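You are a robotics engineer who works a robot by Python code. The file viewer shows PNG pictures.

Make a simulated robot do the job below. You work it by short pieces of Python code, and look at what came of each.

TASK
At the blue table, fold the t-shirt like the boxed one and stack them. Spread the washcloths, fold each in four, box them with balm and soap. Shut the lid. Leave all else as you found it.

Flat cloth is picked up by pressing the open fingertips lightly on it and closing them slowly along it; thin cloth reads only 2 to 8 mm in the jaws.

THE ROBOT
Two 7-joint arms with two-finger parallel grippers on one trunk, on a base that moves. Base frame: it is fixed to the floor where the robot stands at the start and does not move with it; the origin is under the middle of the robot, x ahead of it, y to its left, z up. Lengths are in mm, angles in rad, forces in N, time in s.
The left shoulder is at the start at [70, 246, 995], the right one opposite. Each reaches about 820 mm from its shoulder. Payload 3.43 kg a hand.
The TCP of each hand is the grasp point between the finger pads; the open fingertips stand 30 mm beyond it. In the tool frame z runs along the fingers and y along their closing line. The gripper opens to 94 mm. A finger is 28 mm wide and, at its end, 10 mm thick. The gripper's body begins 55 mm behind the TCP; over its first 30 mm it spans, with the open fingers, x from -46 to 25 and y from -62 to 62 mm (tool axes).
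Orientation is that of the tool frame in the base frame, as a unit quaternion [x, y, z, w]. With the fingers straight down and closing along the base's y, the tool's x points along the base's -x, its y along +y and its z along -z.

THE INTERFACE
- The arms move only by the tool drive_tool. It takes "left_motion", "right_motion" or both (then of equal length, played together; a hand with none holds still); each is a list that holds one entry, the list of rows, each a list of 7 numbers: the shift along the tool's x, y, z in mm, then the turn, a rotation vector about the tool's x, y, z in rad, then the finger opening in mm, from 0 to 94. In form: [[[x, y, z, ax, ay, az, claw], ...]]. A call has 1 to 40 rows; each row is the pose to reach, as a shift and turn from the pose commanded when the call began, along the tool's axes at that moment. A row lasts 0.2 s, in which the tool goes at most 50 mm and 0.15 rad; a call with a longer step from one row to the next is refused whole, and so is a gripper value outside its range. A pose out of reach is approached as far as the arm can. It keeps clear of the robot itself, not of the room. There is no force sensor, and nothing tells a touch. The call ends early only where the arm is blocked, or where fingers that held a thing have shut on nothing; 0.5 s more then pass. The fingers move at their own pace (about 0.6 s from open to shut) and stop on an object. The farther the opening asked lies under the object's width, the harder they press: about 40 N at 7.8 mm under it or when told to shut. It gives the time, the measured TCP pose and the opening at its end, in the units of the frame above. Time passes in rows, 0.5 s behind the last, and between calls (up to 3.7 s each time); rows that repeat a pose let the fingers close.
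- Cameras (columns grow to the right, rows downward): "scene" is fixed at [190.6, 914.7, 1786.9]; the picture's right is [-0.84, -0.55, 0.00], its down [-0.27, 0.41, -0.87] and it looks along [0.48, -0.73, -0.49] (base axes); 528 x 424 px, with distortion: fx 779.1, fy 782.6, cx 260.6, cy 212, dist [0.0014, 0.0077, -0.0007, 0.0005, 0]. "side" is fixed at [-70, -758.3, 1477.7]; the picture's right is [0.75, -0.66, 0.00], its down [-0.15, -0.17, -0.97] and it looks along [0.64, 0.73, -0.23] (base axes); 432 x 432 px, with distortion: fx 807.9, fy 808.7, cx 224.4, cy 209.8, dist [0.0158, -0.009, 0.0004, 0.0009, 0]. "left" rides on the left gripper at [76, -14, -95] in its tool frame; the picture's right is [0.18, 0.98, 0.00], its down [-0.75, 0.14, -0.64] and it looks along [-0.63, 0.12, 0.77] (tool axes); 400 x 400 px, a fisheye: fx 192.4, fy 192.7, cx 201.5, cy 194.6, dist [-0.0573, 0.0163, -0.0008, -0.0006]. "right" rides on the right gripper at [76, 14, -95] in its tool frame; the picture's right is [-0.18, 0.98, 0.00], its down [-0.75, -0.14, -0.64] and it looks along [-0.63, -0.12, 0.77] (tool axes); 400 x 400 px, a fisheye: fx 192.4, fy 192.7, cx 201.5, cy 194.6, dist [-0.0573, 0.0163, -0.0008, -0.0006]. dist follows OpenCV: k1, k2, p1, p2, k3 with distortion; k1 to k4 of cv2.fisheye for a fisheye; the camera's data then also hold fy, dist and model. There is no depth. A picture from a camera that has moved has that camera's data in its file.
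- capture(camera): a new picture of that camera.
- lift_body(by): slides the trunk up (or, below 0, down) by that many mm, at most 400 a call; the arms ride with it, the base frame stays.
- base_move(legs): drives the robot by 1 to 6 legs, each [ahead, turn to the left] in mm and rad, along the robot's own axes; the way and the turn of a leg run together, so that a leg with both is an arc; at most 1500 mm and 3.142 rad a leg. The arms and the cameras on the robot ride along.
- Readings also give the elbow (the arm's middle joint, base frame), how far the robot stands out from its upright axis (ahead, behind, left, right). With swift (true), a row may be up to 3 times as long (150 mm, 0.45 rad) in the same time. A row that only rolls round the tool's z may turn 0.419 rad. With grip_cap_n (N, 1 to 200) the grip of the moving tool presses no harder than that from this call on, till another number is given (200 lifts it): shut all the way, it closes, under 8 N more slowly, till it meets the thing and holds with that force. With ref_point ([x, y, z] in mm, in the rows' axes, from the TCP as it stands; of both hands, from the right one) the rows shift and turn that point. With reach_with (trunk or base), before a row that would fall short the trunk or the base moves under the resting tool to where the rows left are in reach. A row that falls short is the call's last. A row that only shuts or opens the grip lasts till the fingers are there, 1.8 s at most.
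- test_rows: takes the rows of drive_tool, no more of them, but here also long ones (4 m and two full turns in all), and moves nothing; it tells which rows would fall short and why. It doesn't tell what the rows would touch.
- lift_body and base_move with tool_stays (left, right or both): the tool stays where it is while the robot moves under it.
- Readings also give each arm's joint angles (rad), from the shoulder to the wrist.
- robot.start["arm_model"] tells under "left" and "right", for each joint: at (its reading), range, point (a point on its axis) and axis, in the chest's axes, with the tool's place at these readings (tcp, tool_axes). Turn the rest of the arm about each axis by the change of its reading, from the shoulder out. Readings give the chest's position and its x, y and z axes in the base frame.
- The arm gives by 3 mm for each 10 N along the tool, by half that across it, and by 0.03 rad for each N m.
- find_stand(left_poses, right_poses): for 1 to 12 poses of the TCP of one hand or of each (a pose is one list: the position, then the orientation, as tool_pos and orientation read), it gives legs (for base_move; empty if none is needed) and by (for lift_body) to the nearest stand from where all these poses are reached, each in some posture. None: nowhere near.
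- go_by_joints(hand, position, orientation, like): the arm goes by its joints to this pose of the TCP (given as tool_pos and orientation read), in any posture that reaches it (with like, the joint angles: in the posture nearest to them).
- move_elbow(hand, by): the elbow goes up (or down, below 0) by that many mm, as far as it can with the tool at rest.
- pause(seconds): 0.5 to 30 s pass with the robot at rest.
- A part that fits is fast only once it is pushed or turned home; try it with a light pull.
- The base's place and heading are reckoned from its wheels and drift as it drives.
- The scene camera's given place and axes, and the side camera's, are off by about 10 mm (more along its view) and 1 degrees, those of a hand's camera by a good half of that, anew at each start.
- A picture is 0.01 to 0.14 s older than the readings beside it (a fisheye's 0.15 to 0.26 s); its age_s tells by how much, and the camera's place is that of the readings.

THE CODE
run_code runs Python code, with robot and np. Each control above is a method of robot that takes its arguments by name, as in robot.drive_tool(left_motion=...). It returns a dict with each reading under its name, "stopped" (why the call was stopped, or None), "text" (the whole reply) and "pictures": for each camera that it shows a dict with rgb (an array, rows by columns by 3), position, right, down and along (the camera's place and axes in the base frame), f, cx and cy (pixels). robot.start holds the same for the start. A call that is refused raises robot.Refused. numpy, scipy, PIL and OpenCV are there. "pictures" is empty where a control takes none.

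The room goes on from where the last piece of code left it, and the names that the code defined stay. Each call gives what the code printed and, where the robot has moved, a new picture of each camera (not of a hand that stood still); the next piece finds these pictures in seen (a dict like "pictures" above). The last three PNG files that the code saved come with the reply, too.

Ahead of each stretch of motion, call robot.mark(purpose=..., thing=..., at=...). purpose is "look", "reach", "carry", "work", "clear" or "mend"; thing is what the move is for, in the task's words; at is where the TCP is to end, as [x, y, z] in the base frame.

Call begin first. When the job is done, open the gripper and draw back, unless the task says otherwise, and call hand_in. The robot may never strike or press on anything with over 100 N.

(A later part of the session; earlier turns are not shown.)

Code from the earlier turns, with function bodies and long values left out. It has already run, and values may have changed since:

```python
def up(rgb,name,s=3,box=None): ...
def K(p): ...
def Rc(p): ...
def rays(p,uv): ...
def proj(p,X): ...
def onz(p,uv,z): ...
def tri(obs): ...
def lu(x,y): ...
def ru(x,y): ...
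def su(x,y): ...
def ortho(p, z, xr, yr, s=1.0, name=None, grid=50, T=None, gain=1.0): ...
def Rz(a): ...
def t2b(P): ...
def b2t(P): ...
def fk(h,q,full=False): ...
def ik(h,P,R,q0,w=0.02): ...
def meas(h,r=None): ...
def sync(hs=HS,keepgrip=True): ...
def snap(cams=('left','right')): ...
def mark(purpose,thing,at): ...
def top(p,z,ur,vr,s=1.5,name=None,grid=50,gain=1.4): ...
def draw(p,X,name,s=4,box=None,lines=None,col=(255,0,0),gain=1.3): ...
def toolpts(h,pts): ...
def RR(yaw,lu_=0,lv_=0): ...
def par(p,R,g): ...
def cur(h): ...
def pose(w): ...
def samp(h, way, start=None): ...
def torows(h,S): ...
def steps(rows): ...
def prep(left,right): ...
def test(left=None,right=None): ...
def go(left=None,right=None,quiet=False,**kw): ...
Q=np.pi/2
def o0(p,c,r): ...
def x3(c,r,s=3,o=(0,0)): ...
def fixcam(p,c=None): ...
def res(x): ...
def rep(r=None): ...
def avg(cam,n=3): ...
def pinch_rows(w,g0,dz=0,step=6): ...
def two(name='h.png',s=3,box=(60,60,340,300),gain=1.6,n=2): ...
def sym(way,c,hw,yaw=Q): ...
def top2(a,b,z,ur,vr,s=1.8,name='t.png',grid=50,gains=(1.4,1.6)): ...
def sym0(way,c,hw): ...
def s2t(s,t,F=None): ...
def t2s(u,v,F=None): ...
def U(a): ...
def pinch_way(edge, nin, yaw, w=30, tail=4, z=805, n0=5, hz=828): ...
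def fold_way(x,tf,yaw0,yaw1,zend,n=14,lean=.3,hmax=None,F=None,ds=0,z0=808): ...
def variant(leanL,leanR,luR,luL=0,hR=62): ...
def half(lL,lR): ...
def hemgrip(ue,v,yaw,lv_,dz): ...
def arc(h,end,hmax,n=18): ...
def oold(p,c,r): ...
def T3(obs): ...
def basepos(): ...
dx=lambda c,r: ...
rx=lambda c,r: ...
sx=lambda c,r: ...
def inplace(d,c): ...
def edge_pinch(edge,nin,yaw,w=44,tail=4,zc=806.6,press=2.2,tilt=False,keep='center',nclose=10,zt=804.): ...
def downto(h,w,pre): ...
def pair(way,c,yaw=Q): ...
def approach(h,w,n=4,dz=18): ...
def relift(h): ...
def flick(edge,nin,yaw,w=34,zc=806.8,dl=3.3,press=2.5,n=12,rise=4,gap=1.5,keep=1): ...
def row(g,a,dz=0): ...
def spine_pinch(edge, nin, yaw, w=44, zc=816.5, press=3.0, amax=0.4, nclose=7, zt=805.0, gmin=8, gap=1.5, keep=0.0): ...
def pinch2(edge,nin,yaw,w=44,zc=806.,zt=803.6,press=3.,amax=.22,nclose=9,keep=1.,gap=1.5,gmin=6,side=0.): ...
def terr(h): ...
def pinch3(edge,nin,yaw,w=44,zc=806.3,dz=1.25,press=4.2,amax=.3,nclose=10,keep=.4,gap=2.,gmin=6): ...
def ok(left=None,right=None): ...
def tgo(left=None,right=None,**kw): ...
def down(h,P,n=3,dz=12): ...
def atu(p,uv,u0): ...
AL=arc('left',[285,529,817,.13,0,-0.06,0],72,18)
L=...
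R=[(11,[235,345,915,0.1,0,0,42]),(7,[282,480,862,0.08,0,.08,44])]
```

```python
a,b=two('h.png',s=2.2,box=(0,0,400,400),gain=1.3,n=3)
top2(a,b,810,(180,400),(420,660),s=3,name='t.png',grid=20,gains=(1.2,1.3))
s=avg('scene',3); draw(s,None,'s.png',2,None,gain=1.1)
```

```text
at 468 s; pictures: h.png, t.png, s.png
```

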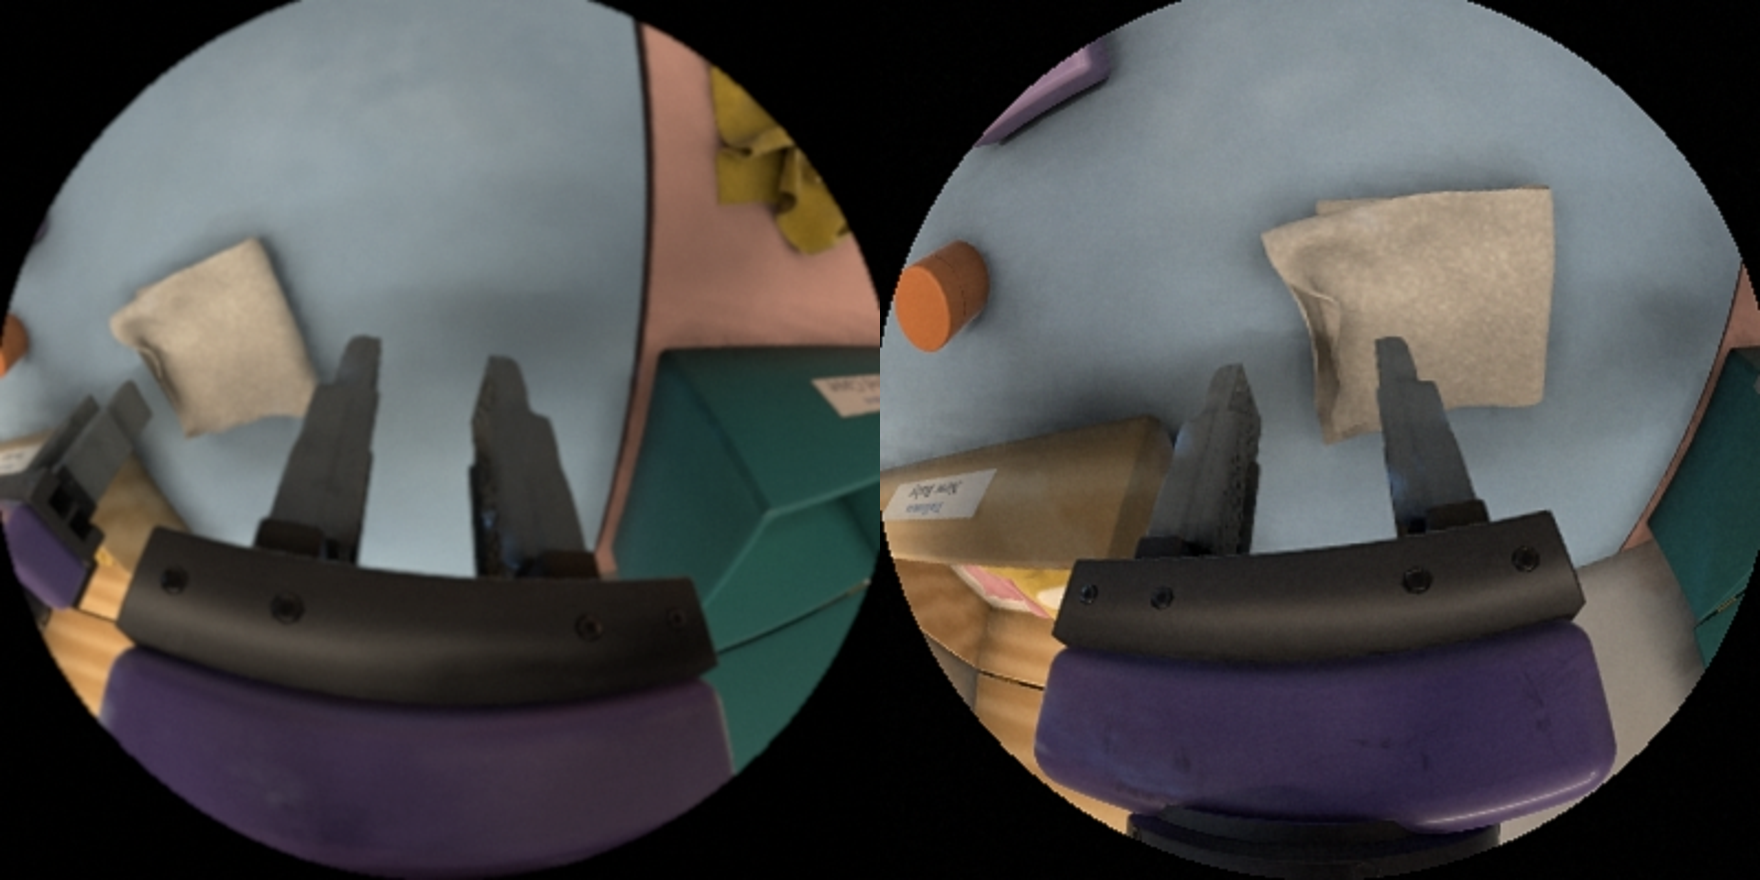

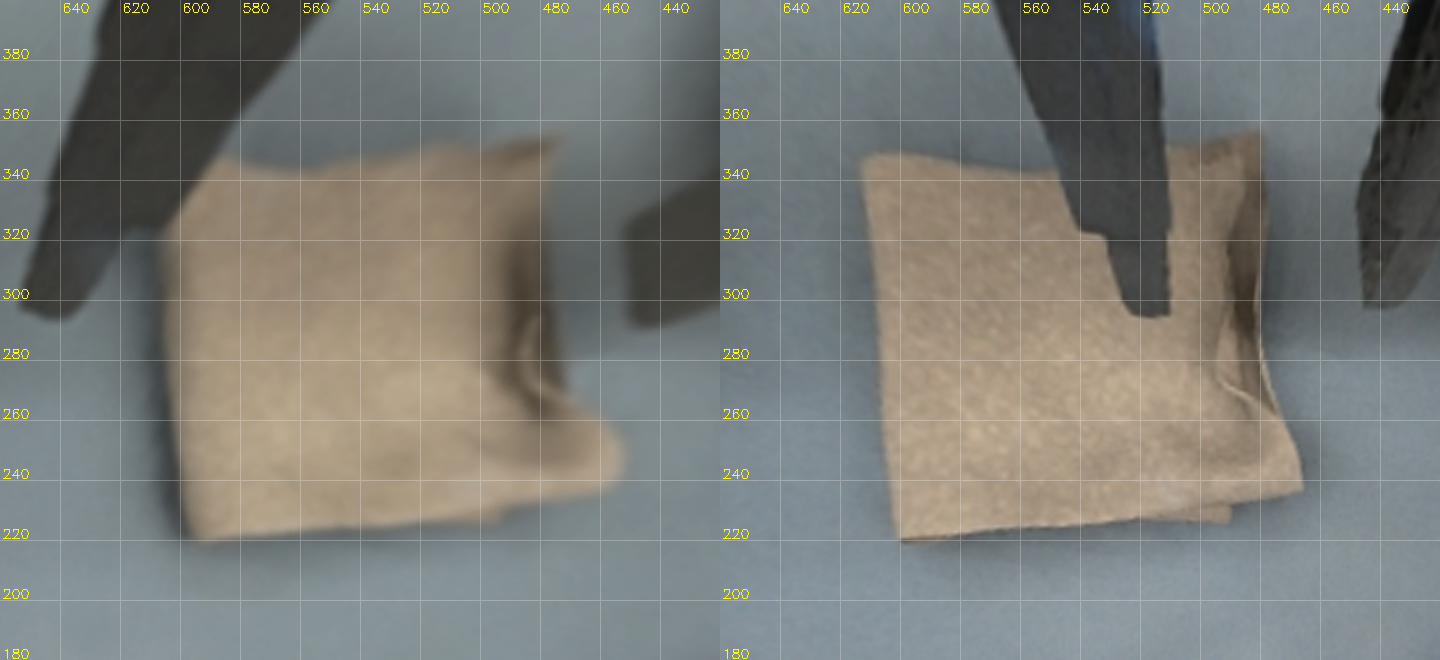

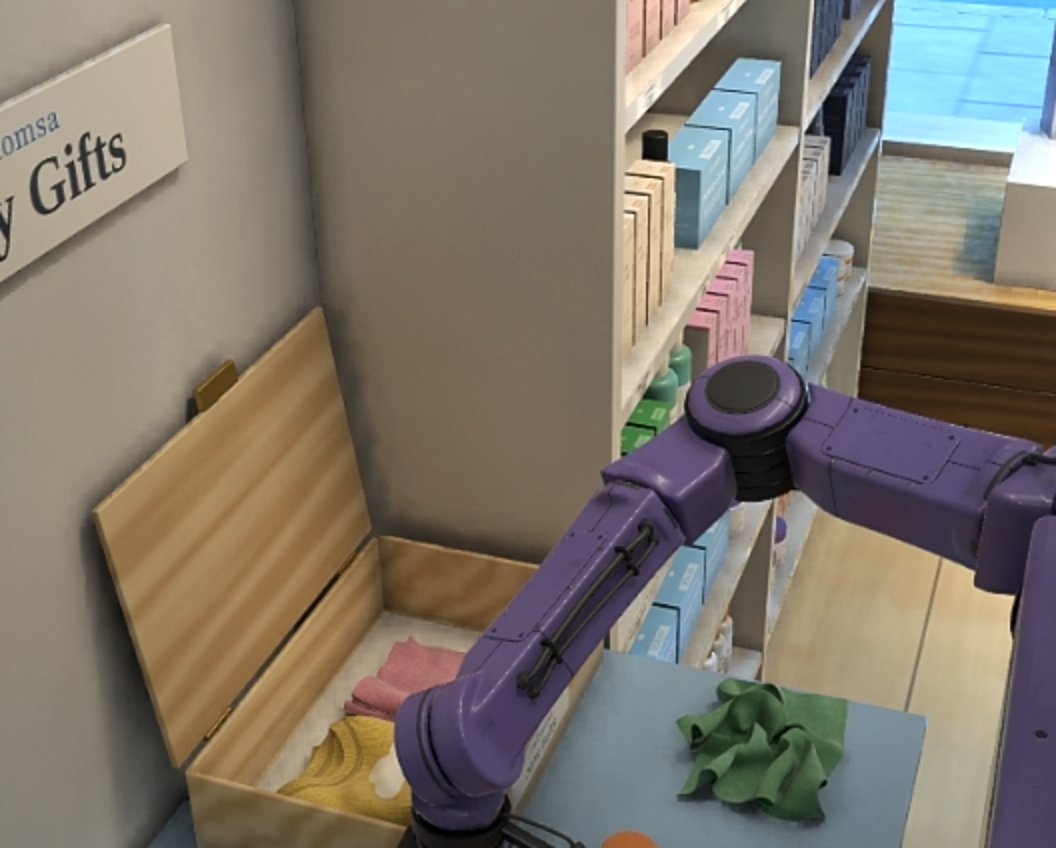

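```python
P=pinch3((288,478.5),(0.0,1),0.06,w=52,zc=810,dz=4.6,press=2.6,amax=.3,nclose=12,keep=.72)
print(P[[0,4,8,12,14]].round(2))
D=down('right',P,n=4,dz=14)
mark('reach','cream washcloth',P[0][:3])
okk=tgo(None,np.vstack([D,P]))
```

```text
[[288.  502.5 805.4   0.1   0.    0.1  52. ]
 [288.  508.7 805.6   0.1   0.    0.1  34.7]
 [288.  515.  806.    0.1   0.    0.2  17.3]
 [288.  519.1 806.8   0.1   0.    0.3   0. ]
 [288.  519.1 806.8   0.1   0.    0.3   0. ]]
t 477.4 stopped None base [203.7, 203.0, 0.232] chest z 1189.9
  left tip [261.3 688.9 915.7] err [-0.8 -1.1  0.7] rerr 0.004 g 32.9 q [1.47, 0.87, 1.51, 1.96, -1.13, -1.77, 1.33]
  right tip [286.3 516.4 808.7] err [-1.5 -2.5  1.9] rerr 0.010 g 6.8 q [1.41, 0.45, 1.27, 1.6, -1.31, -1.1, 1.38]
at 477 s; pictures: scene, right, side
```

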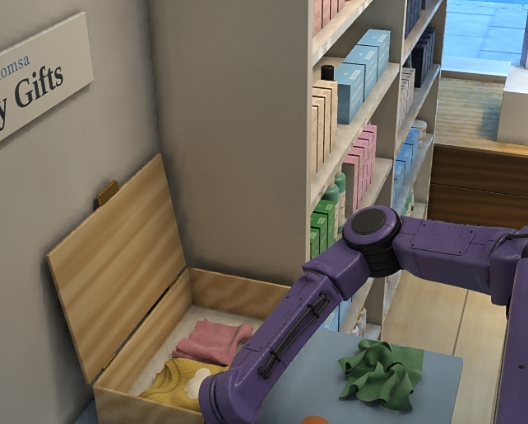

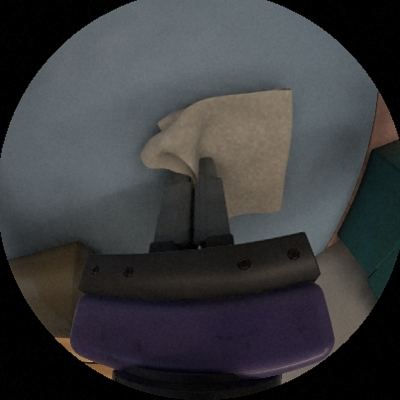

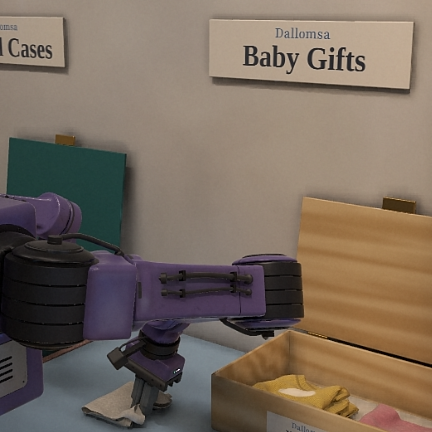

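```python
mark('carry','cream washcloth',(288,530,858))
okk=tgo(None,[(2,[288,520,818,.06,0,.24,0]),(4,[288,530,858,.06,0,.1,0])])
a,b=two('h.png',s=3.2,box=(40,50,320,290),gain=1.5,n=2)
s=avg('side',2); draw(s,None,'s.png',6,(50,330,220,432),gain=1.5)
```

```text
t 479.0 stopped None base [203.7, 203.0, 0.232] chest z 1191.4
  left tip [261.9 689.7 915.2] err [-0.1 -0.3  0.2] rerr 0.002 g 32.9 q [1.47, 0.87, 1.51, 1.96, -1.14, -1.77, 1.33]
  right tip [286.4 529.1 857.6] err [-1.5 -1.  -0.4] rerr 0.003 g 6.6 q [1.56, 0.31, 1.24, 1.57, -1.16, -1.35, 1.59]
at 479 s; pictures: scene, right, side, h.png, s.png
```

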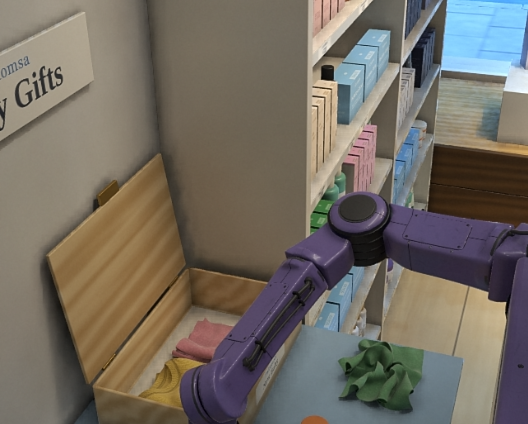

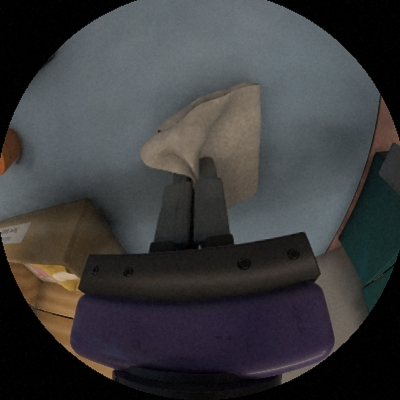

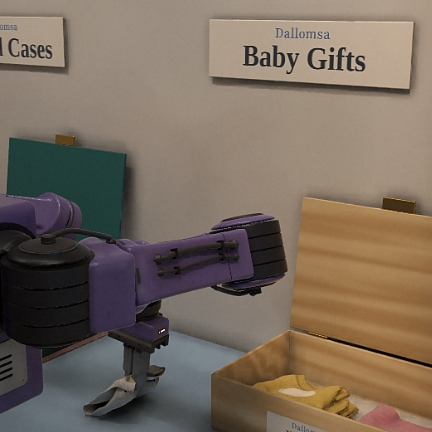

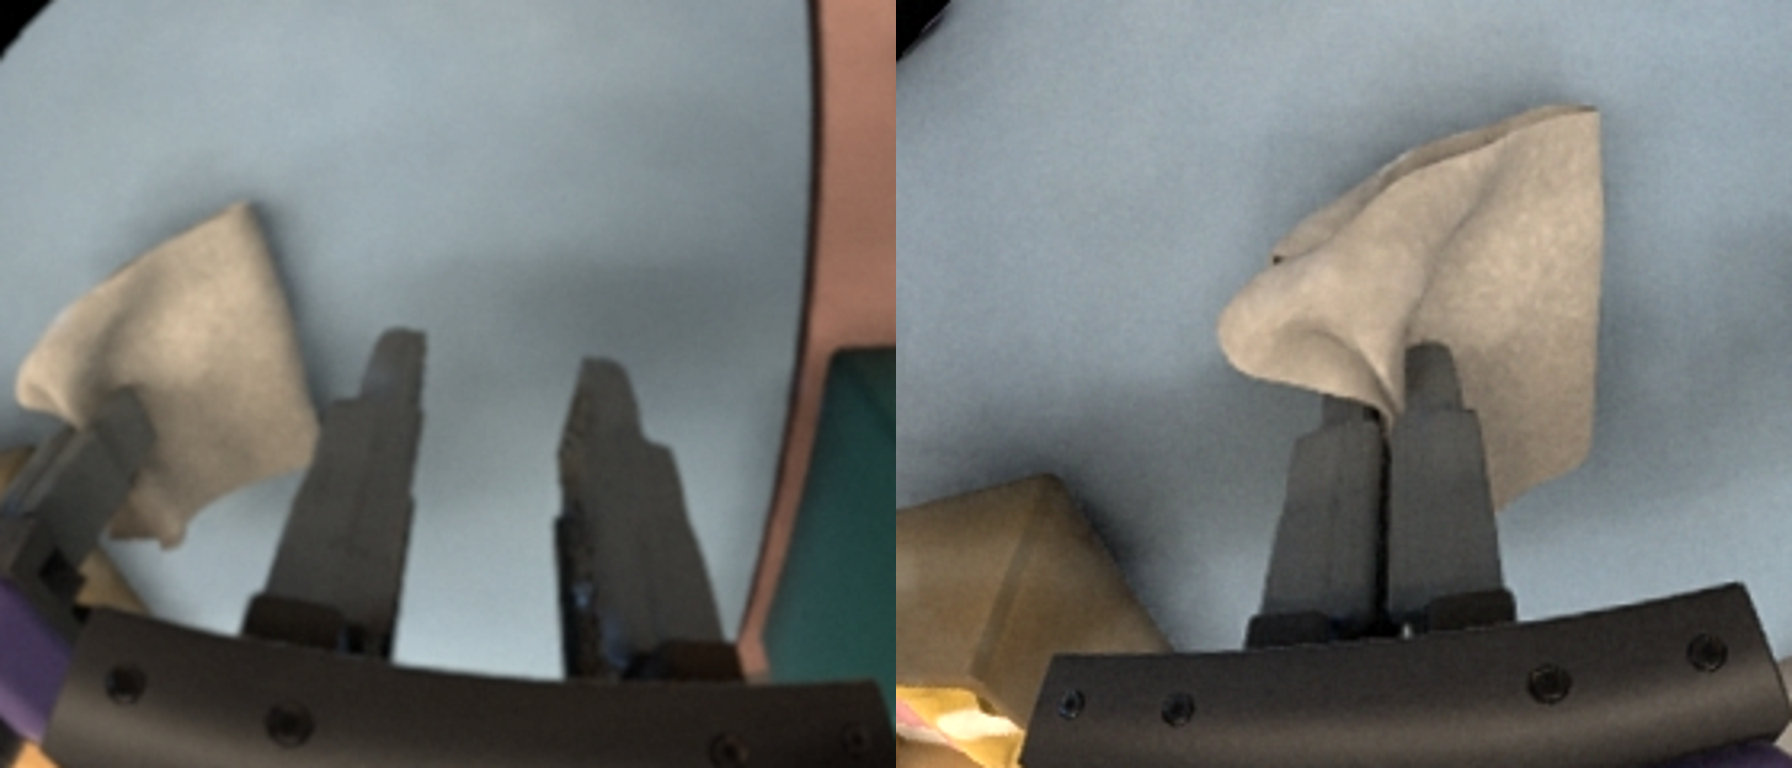

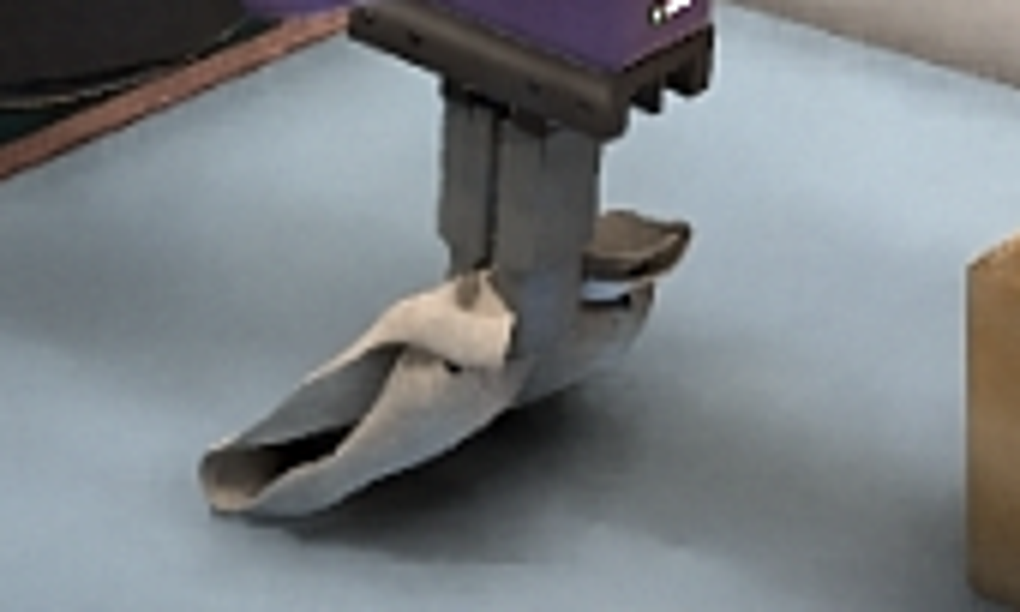

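```python
mark('carry','cream washcloth',(528,126,962))
okk=tgo(None,[(5,[278,520,940,.12,0.03,.03,0]),(5,[272,450,1005,.42,.08,0,0]),(7,[345,290,1030,.98,.17,0,0]),(7,[478,150,1015,1.46,.3,0,0]),(5,[528,126,962,Q,.38,0,0])])
b=avg('right',2); draw(b,None,'h.png',2.6,None,gain=1.6)
s=avg('side',2); draw(s,None,'s.png',4,(200,240,432,432),gain=1.4)
s2=avg('scene',2); draw(s2,None,'s2.png',4,(60,200,330,424),gain=1.2)
```

```text
t 485.2 stopped None base [203.7, 203.0, 0.232] chest z 1195.6
  left tip [262.  689.7 915.1] err [ 0.  -0.3  0.1] rerr 0.003 g 32.9 q [1.46, 0.87, 1.5, 1.96, -1.15, -1.76, 1.33]
  right tip [527.7 126.2 961.9] err [-0.2  0.2 -0.1] rerr 0.006 g 6.0 q [1.48, 0.76, 1.64, 0.93, -1.31, -1.37, -0.99]
at 485 s; pictures: scene, right, side, h.png, s.png, s2.png
```

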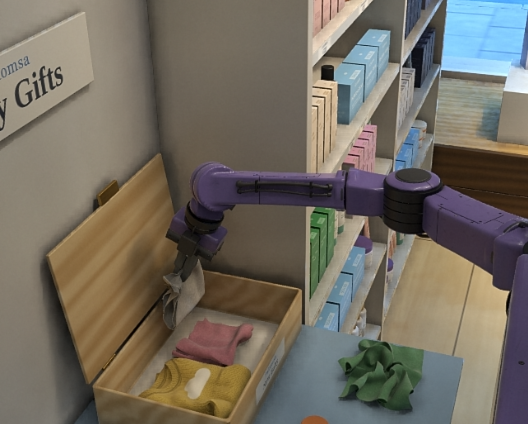

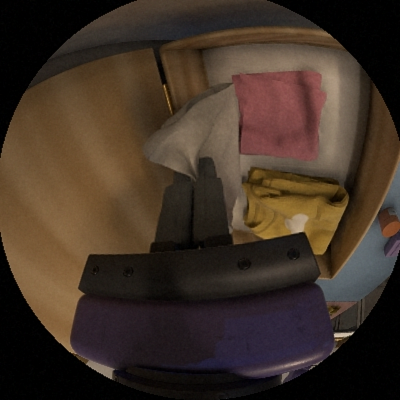

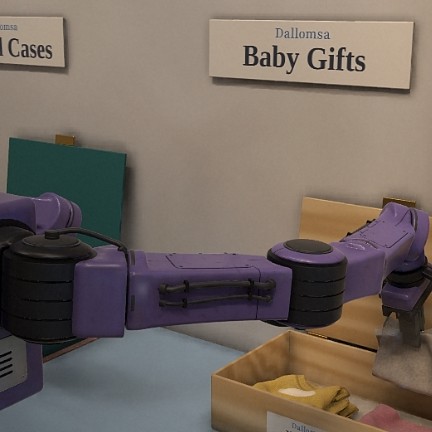

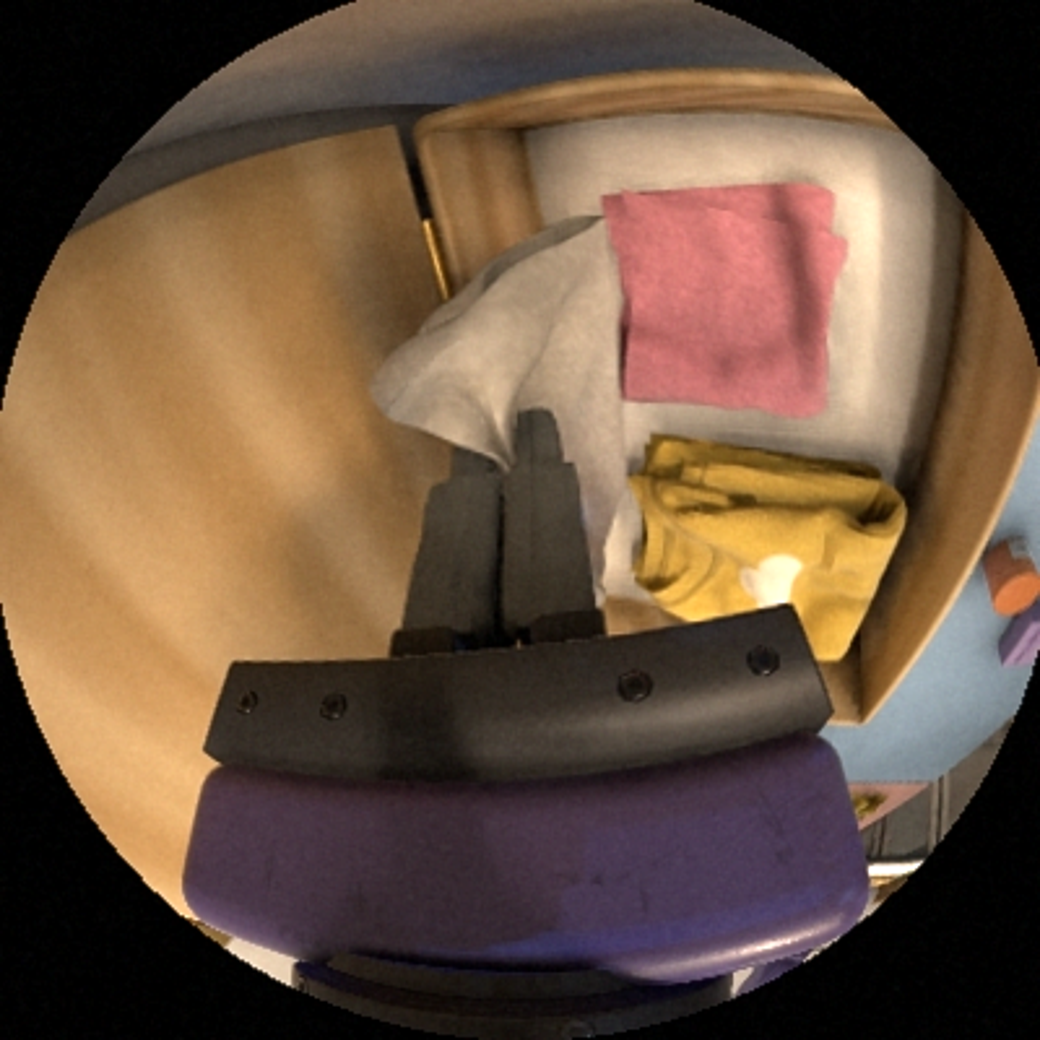

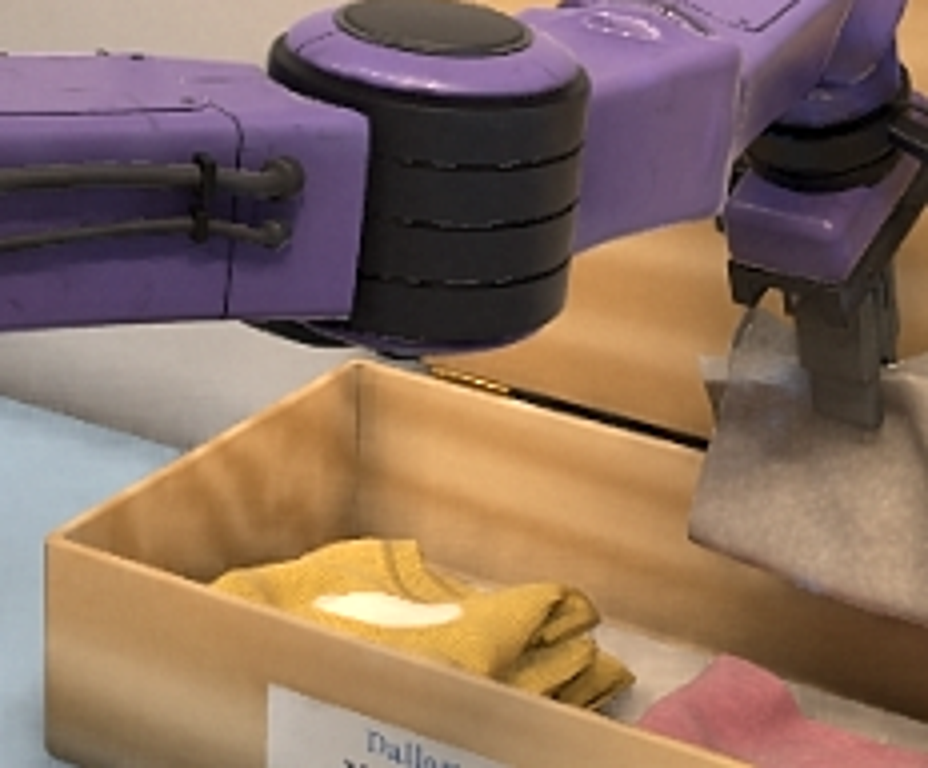

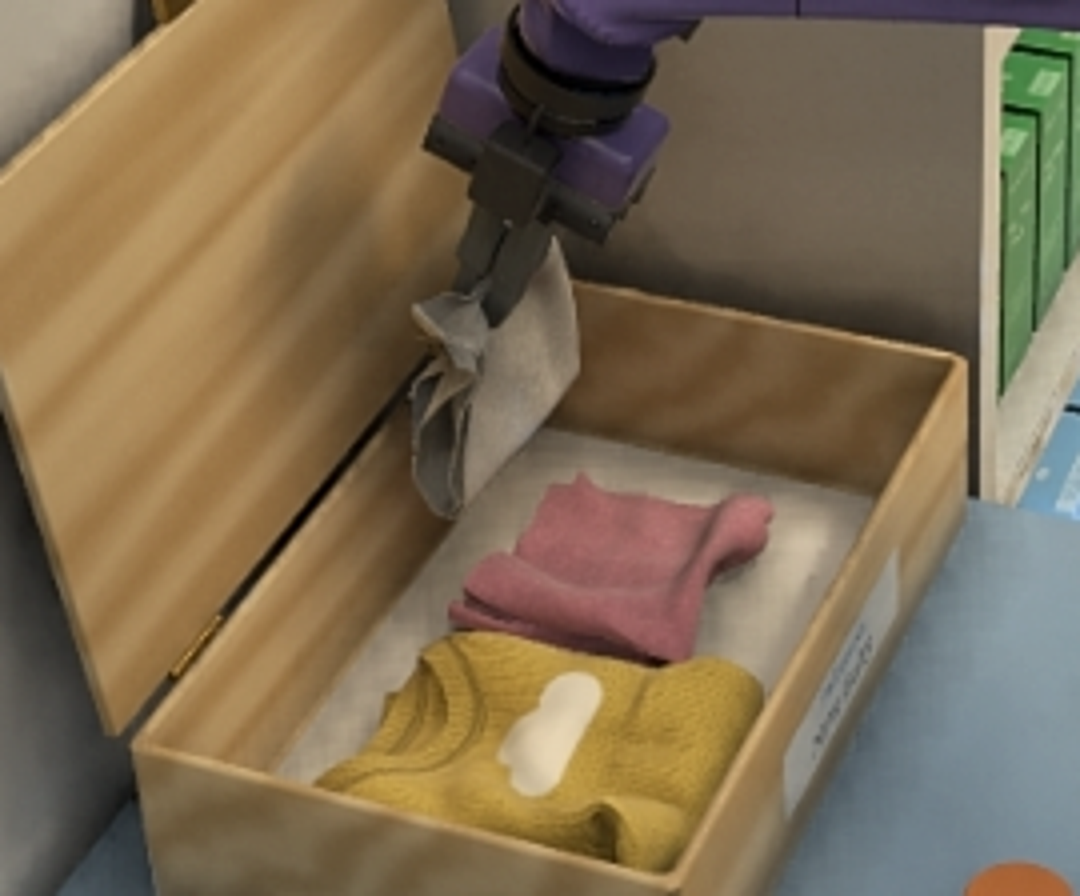

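```python
print(T3([(b,(233.5,82.7)),(s2,(204.5,293))]))
print(T3([(b,(230,231)),(s2,(173.8,329.3)),(s,(372.5,373.8))]))
for uv in [(603,197),(832,187),(825,415),(625,400)]:
    print(onz(b,np.array(uv)/2.6,825))
```

```text
(array([505.6,  68.4, 889.5]), [2.2, 2.2])
(array([508.9, 204.9, 909.6]), [34.5, 11.4, 29.3])
[[995.6 -81.2 825. ]]
[[ 887.7 -113.6  825. ]]
[[858.7   7.9 825. ]]
[[972.8  33.8 825. ]]
at 485 s; pictures: none, as the robot has not moved
```

```python
print(T3([(s2,(173.8,329.3)),(s,(372.5,373.8))]))
print(T3([(s2,(176.3,322)),(s,(372.5,373.8))]))
for uv in [(603,197),(832,187),(825,415),(625,400)]:
    print(b2t(onz(b,np.array(uv)/2.6,825)[0]))
print(T3([(b,(603/2.6,197/2.6)),(s2,(553/4+60,486/4+200))]))
print(T3([(b,(832/2.6,187/2.6)),(s2,(770/4+60,505/4+200))]))
```

```text
(array([513.4, 186.8, 885.3]), [2.0, 2.0])
(array([508.3, 181.1, 893.4]), [3.3, 3.3])
[523.3  67.7 825. ]
[411.   59.1 825. ]
[408.6 184.  825. ]
[525.6 184.9 825. ]
(array([523.2,  67.9, 814.3]), [2.6, 2.6])
(array([408.5,  57.8, 824.9]), [2.7, 2.7])
at 485 s; pictures: none, as the robot has not moved
```

```python
mark('carry','cream washcloth',(446,123,838))
okk=tgo(None,[(4,[537,123,908,Q,.39,0,0]),(2,[519,123,900,Q,.37,0,0]),(2,[493,123,894,Q,.35,0,0]),(2,[468,123,875,Q,.33,0,0]),(2,[452,123,852,Q,.31,0,0]),(2,[447,123,837,Q,.3,0,0])])
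b=avg('right',2); draw(b,None,'h.png',2.6,None,gain=1.8)
s2=avg('scene',2); draw(s2,None,'s2.png',4,(60,200,330,424),gain=1.2)
```

```text
t 488.7 stopped None base [203.7, 203.0, 0.232] chest z 1196.5
  left tip [261.9 689.6 915.3] err [-0.1 -0.4  0.3] rerr 0.004 g 32.9 q [1.46, 0.87, 1.5, 1.96, -1.15, -1.76, 1.32]
  right tip [446.5 122.9 836.9] err [-0.4 -0.2 -0.1] rerr 0.003 g 6.0 q [1.3, 0.95, 1.52, 1.23, -1.42, -1.15, -0.9]
at 489 s; pictures: scene, right, side, h.png, s2.png
```

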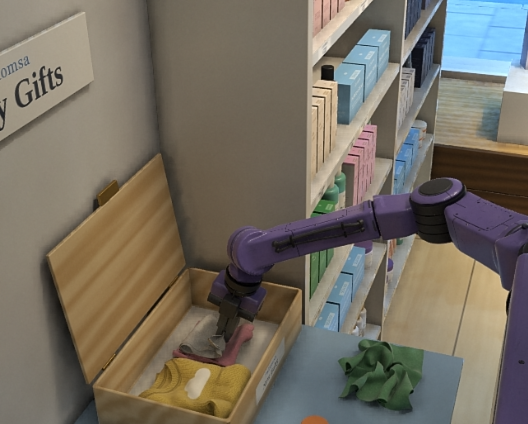

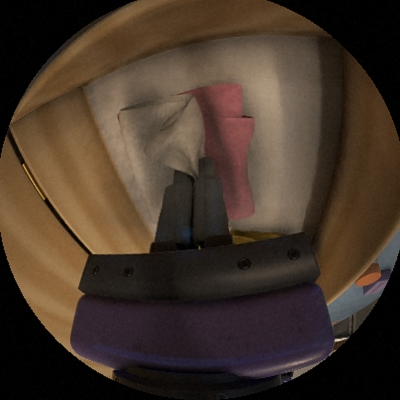

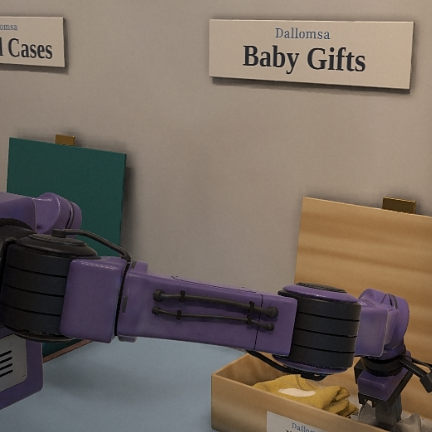

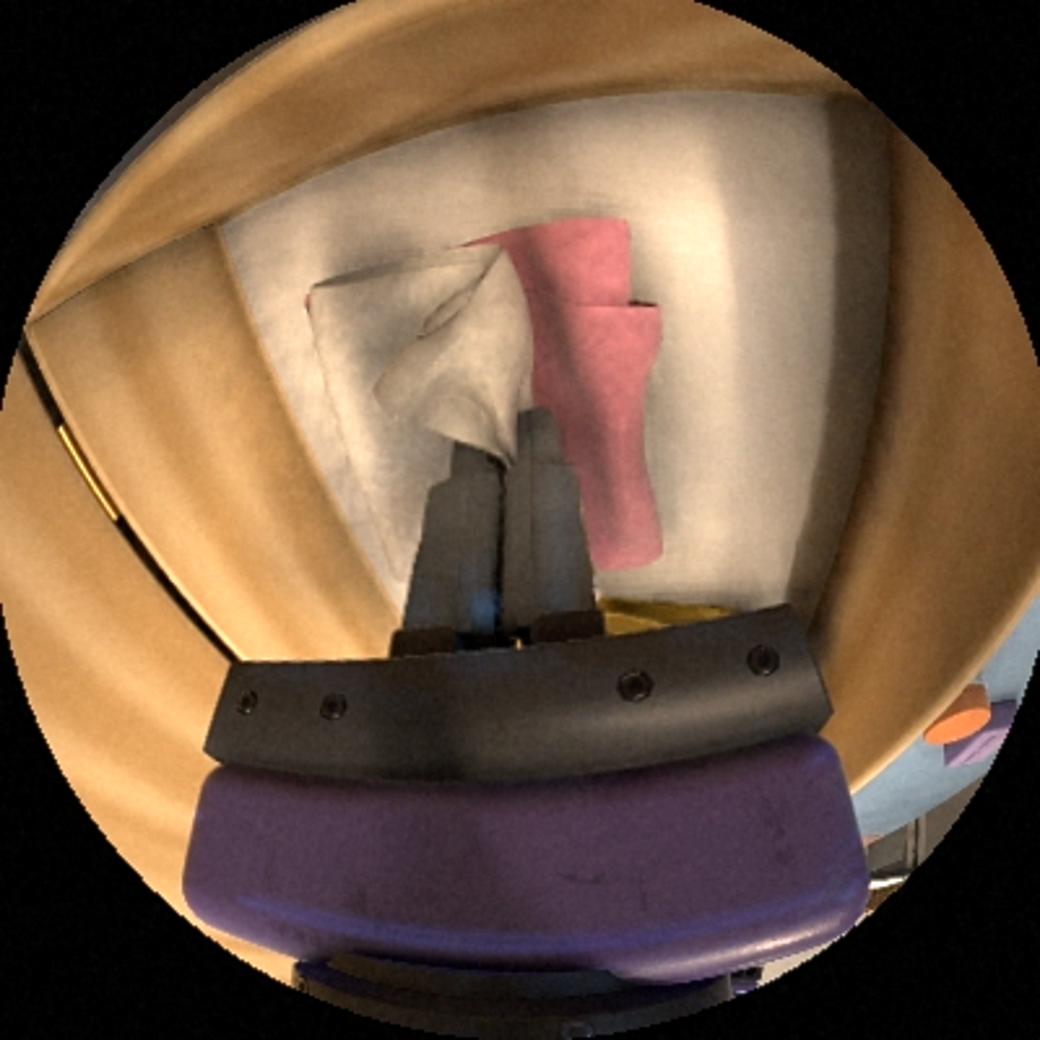

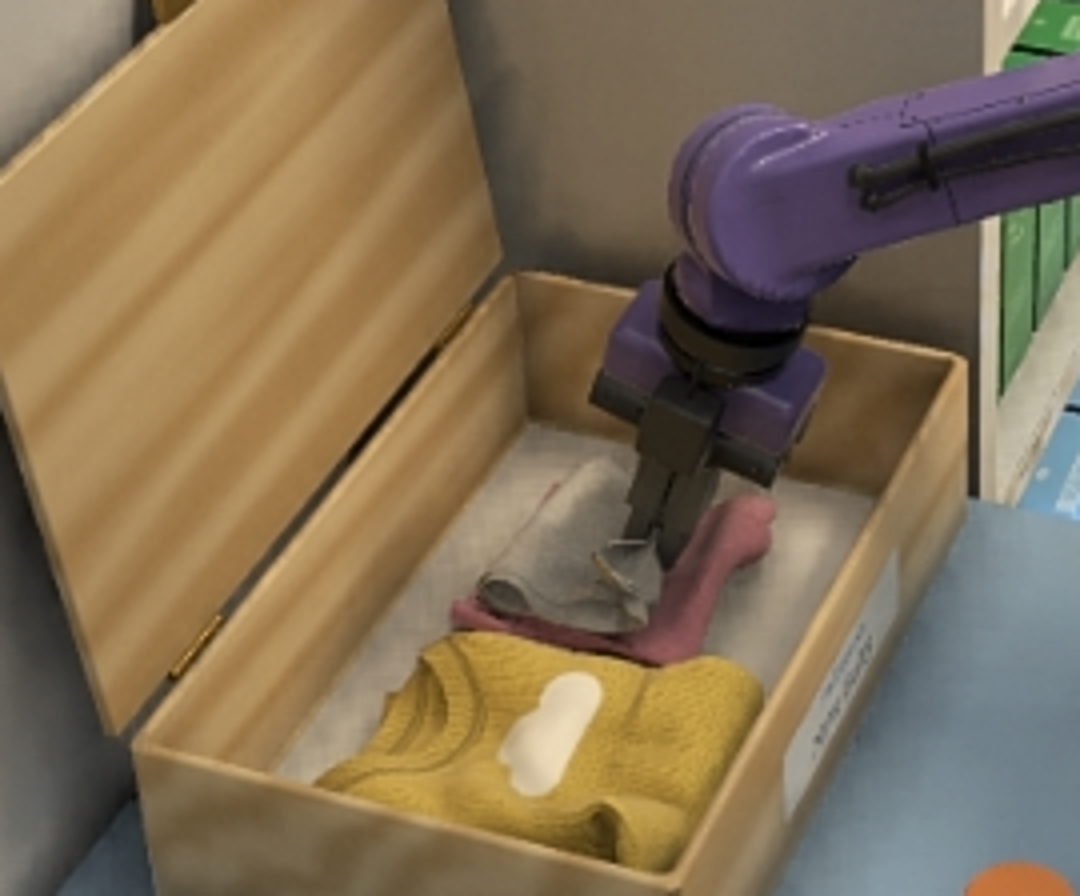

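```python
mark('clear','cream washcloth',(400,123,900))
okk=tgo(None,[(2,[445,123,837,Q,.3,0,17]),(1,[443,123,837,Q,.29,0,17]),(3,[422,123,840,Q,.21,0,17]),(3,[400,123,844,Q,.12,0,17]),(4,[392,123,905,Q,.08,0,22])])
b=avg('right',2); draw(b,None,'h.png',2.6,None,gain=1.8)
s2=avg('scene',2); draw(s2,None,'s2.png',4,(60,200,330,424),gain=1.2)
```

```text
t 492.0 stopped None base [203.7, 203.0, 0.232] chest z 1195.9
  left tip [261.9 689.5 915.2] err [-0.1 -0.5  0.2] rerr 0.003 g 32.9 q [1.46, 0.87, 1.5, 1.96, -1.15, -1.76, 1.33]
  right tip [391.4 122.6 905.2] err [-0.4 -0.4  0.2] rerr 0.006 g 22.8 q [1.44, 1.05, 1.54, 1.38, -1.16, -1.6, -0.74]
at 492 s; pictures: scene, right, side, h.png, s2.png
```

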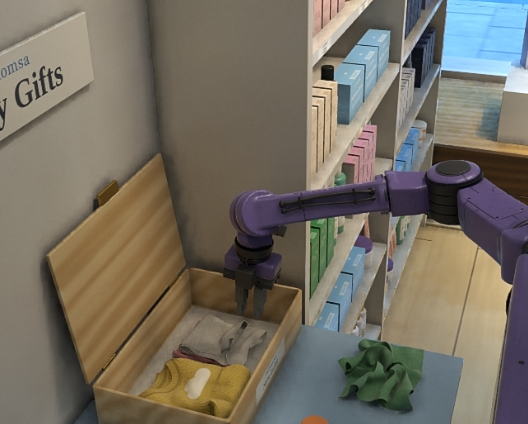

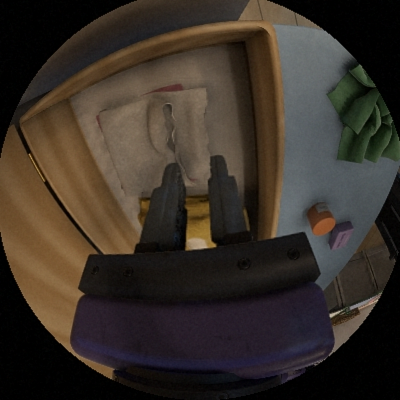

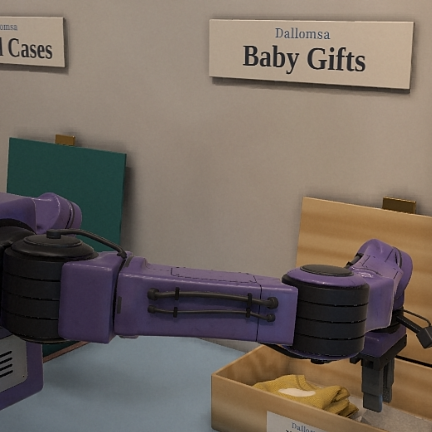

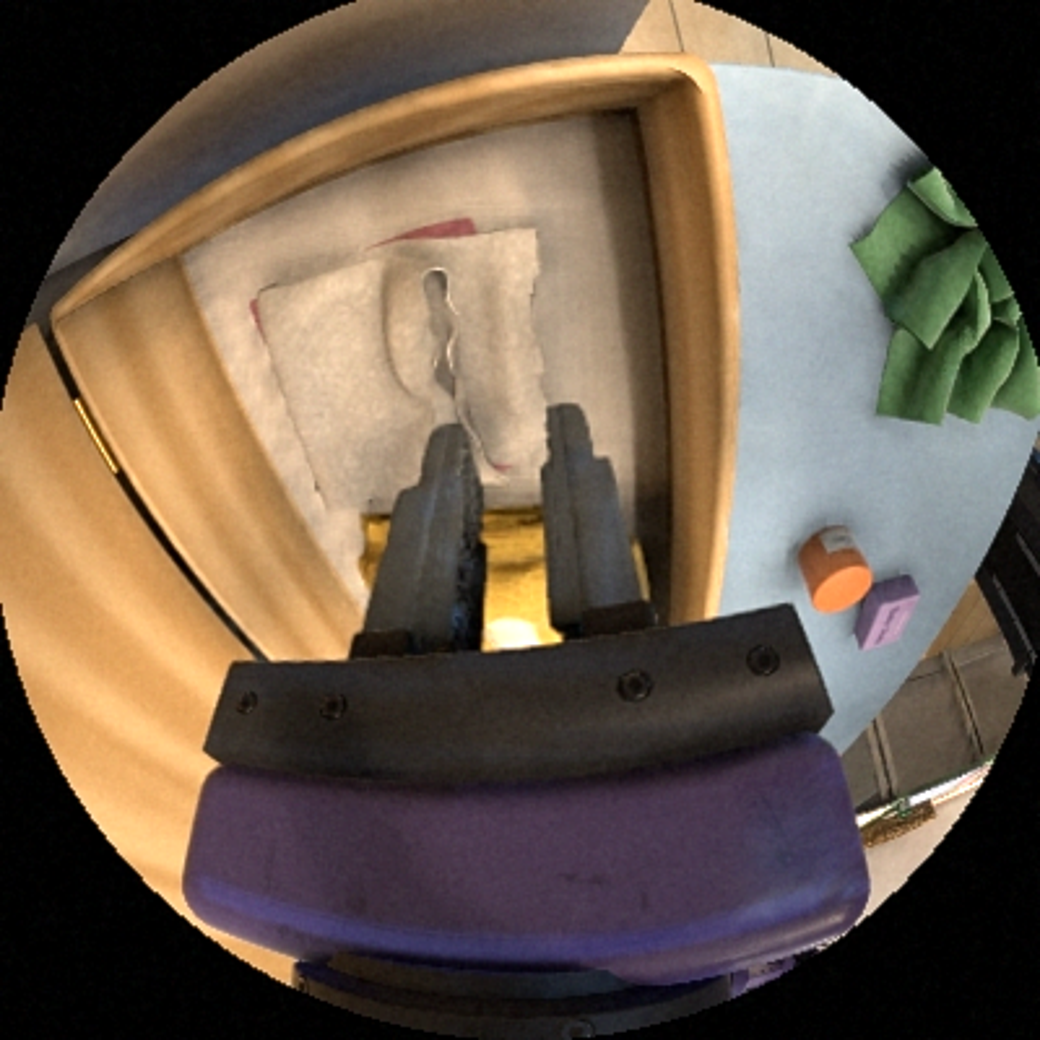

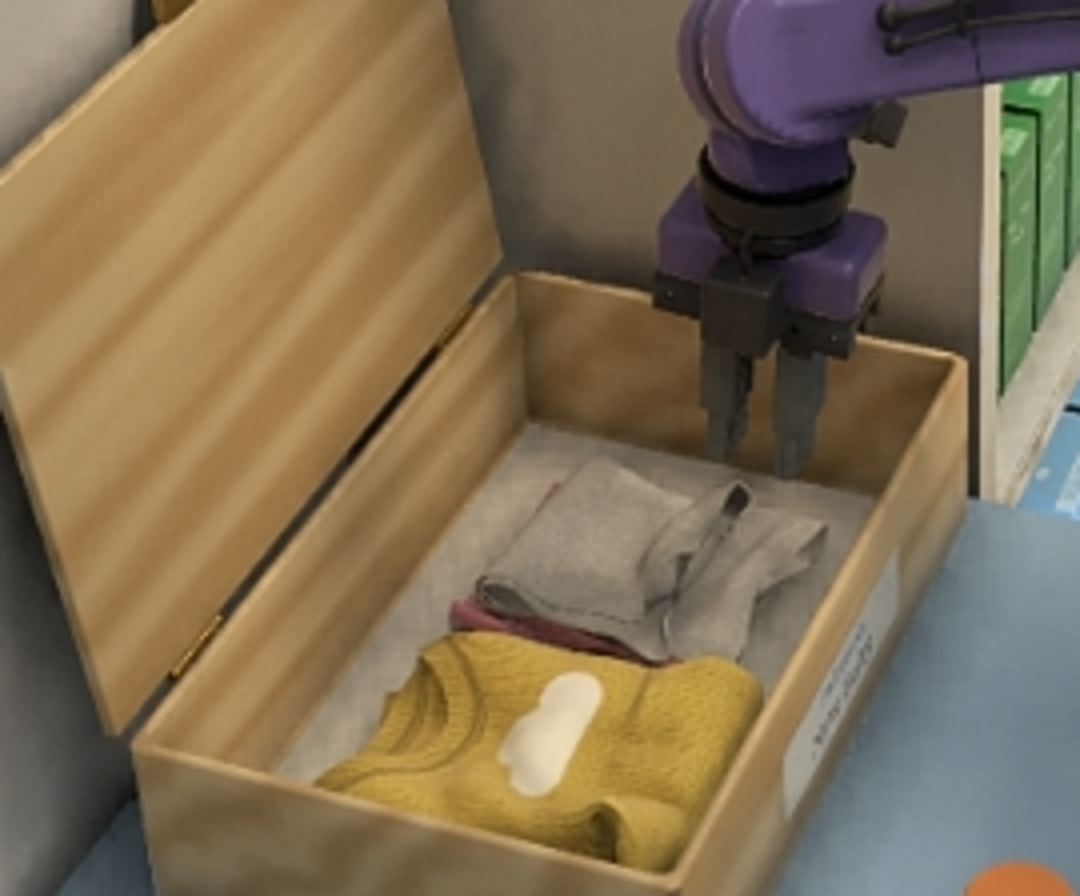

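```python
b=avg('right',4); s2=avg('scene',4)
draw(b,None,'h.png',7,(85,70,225,215),gain=2.1)
draw(s2,None,'s2.png',9,(165,300,280,375),gain=1.5)
top(b,830,(350,560),(30,230),4.5,'t.png',20,2.1)
```

```text
at 492 s; pictures: h.png, s2.png, t.png
```

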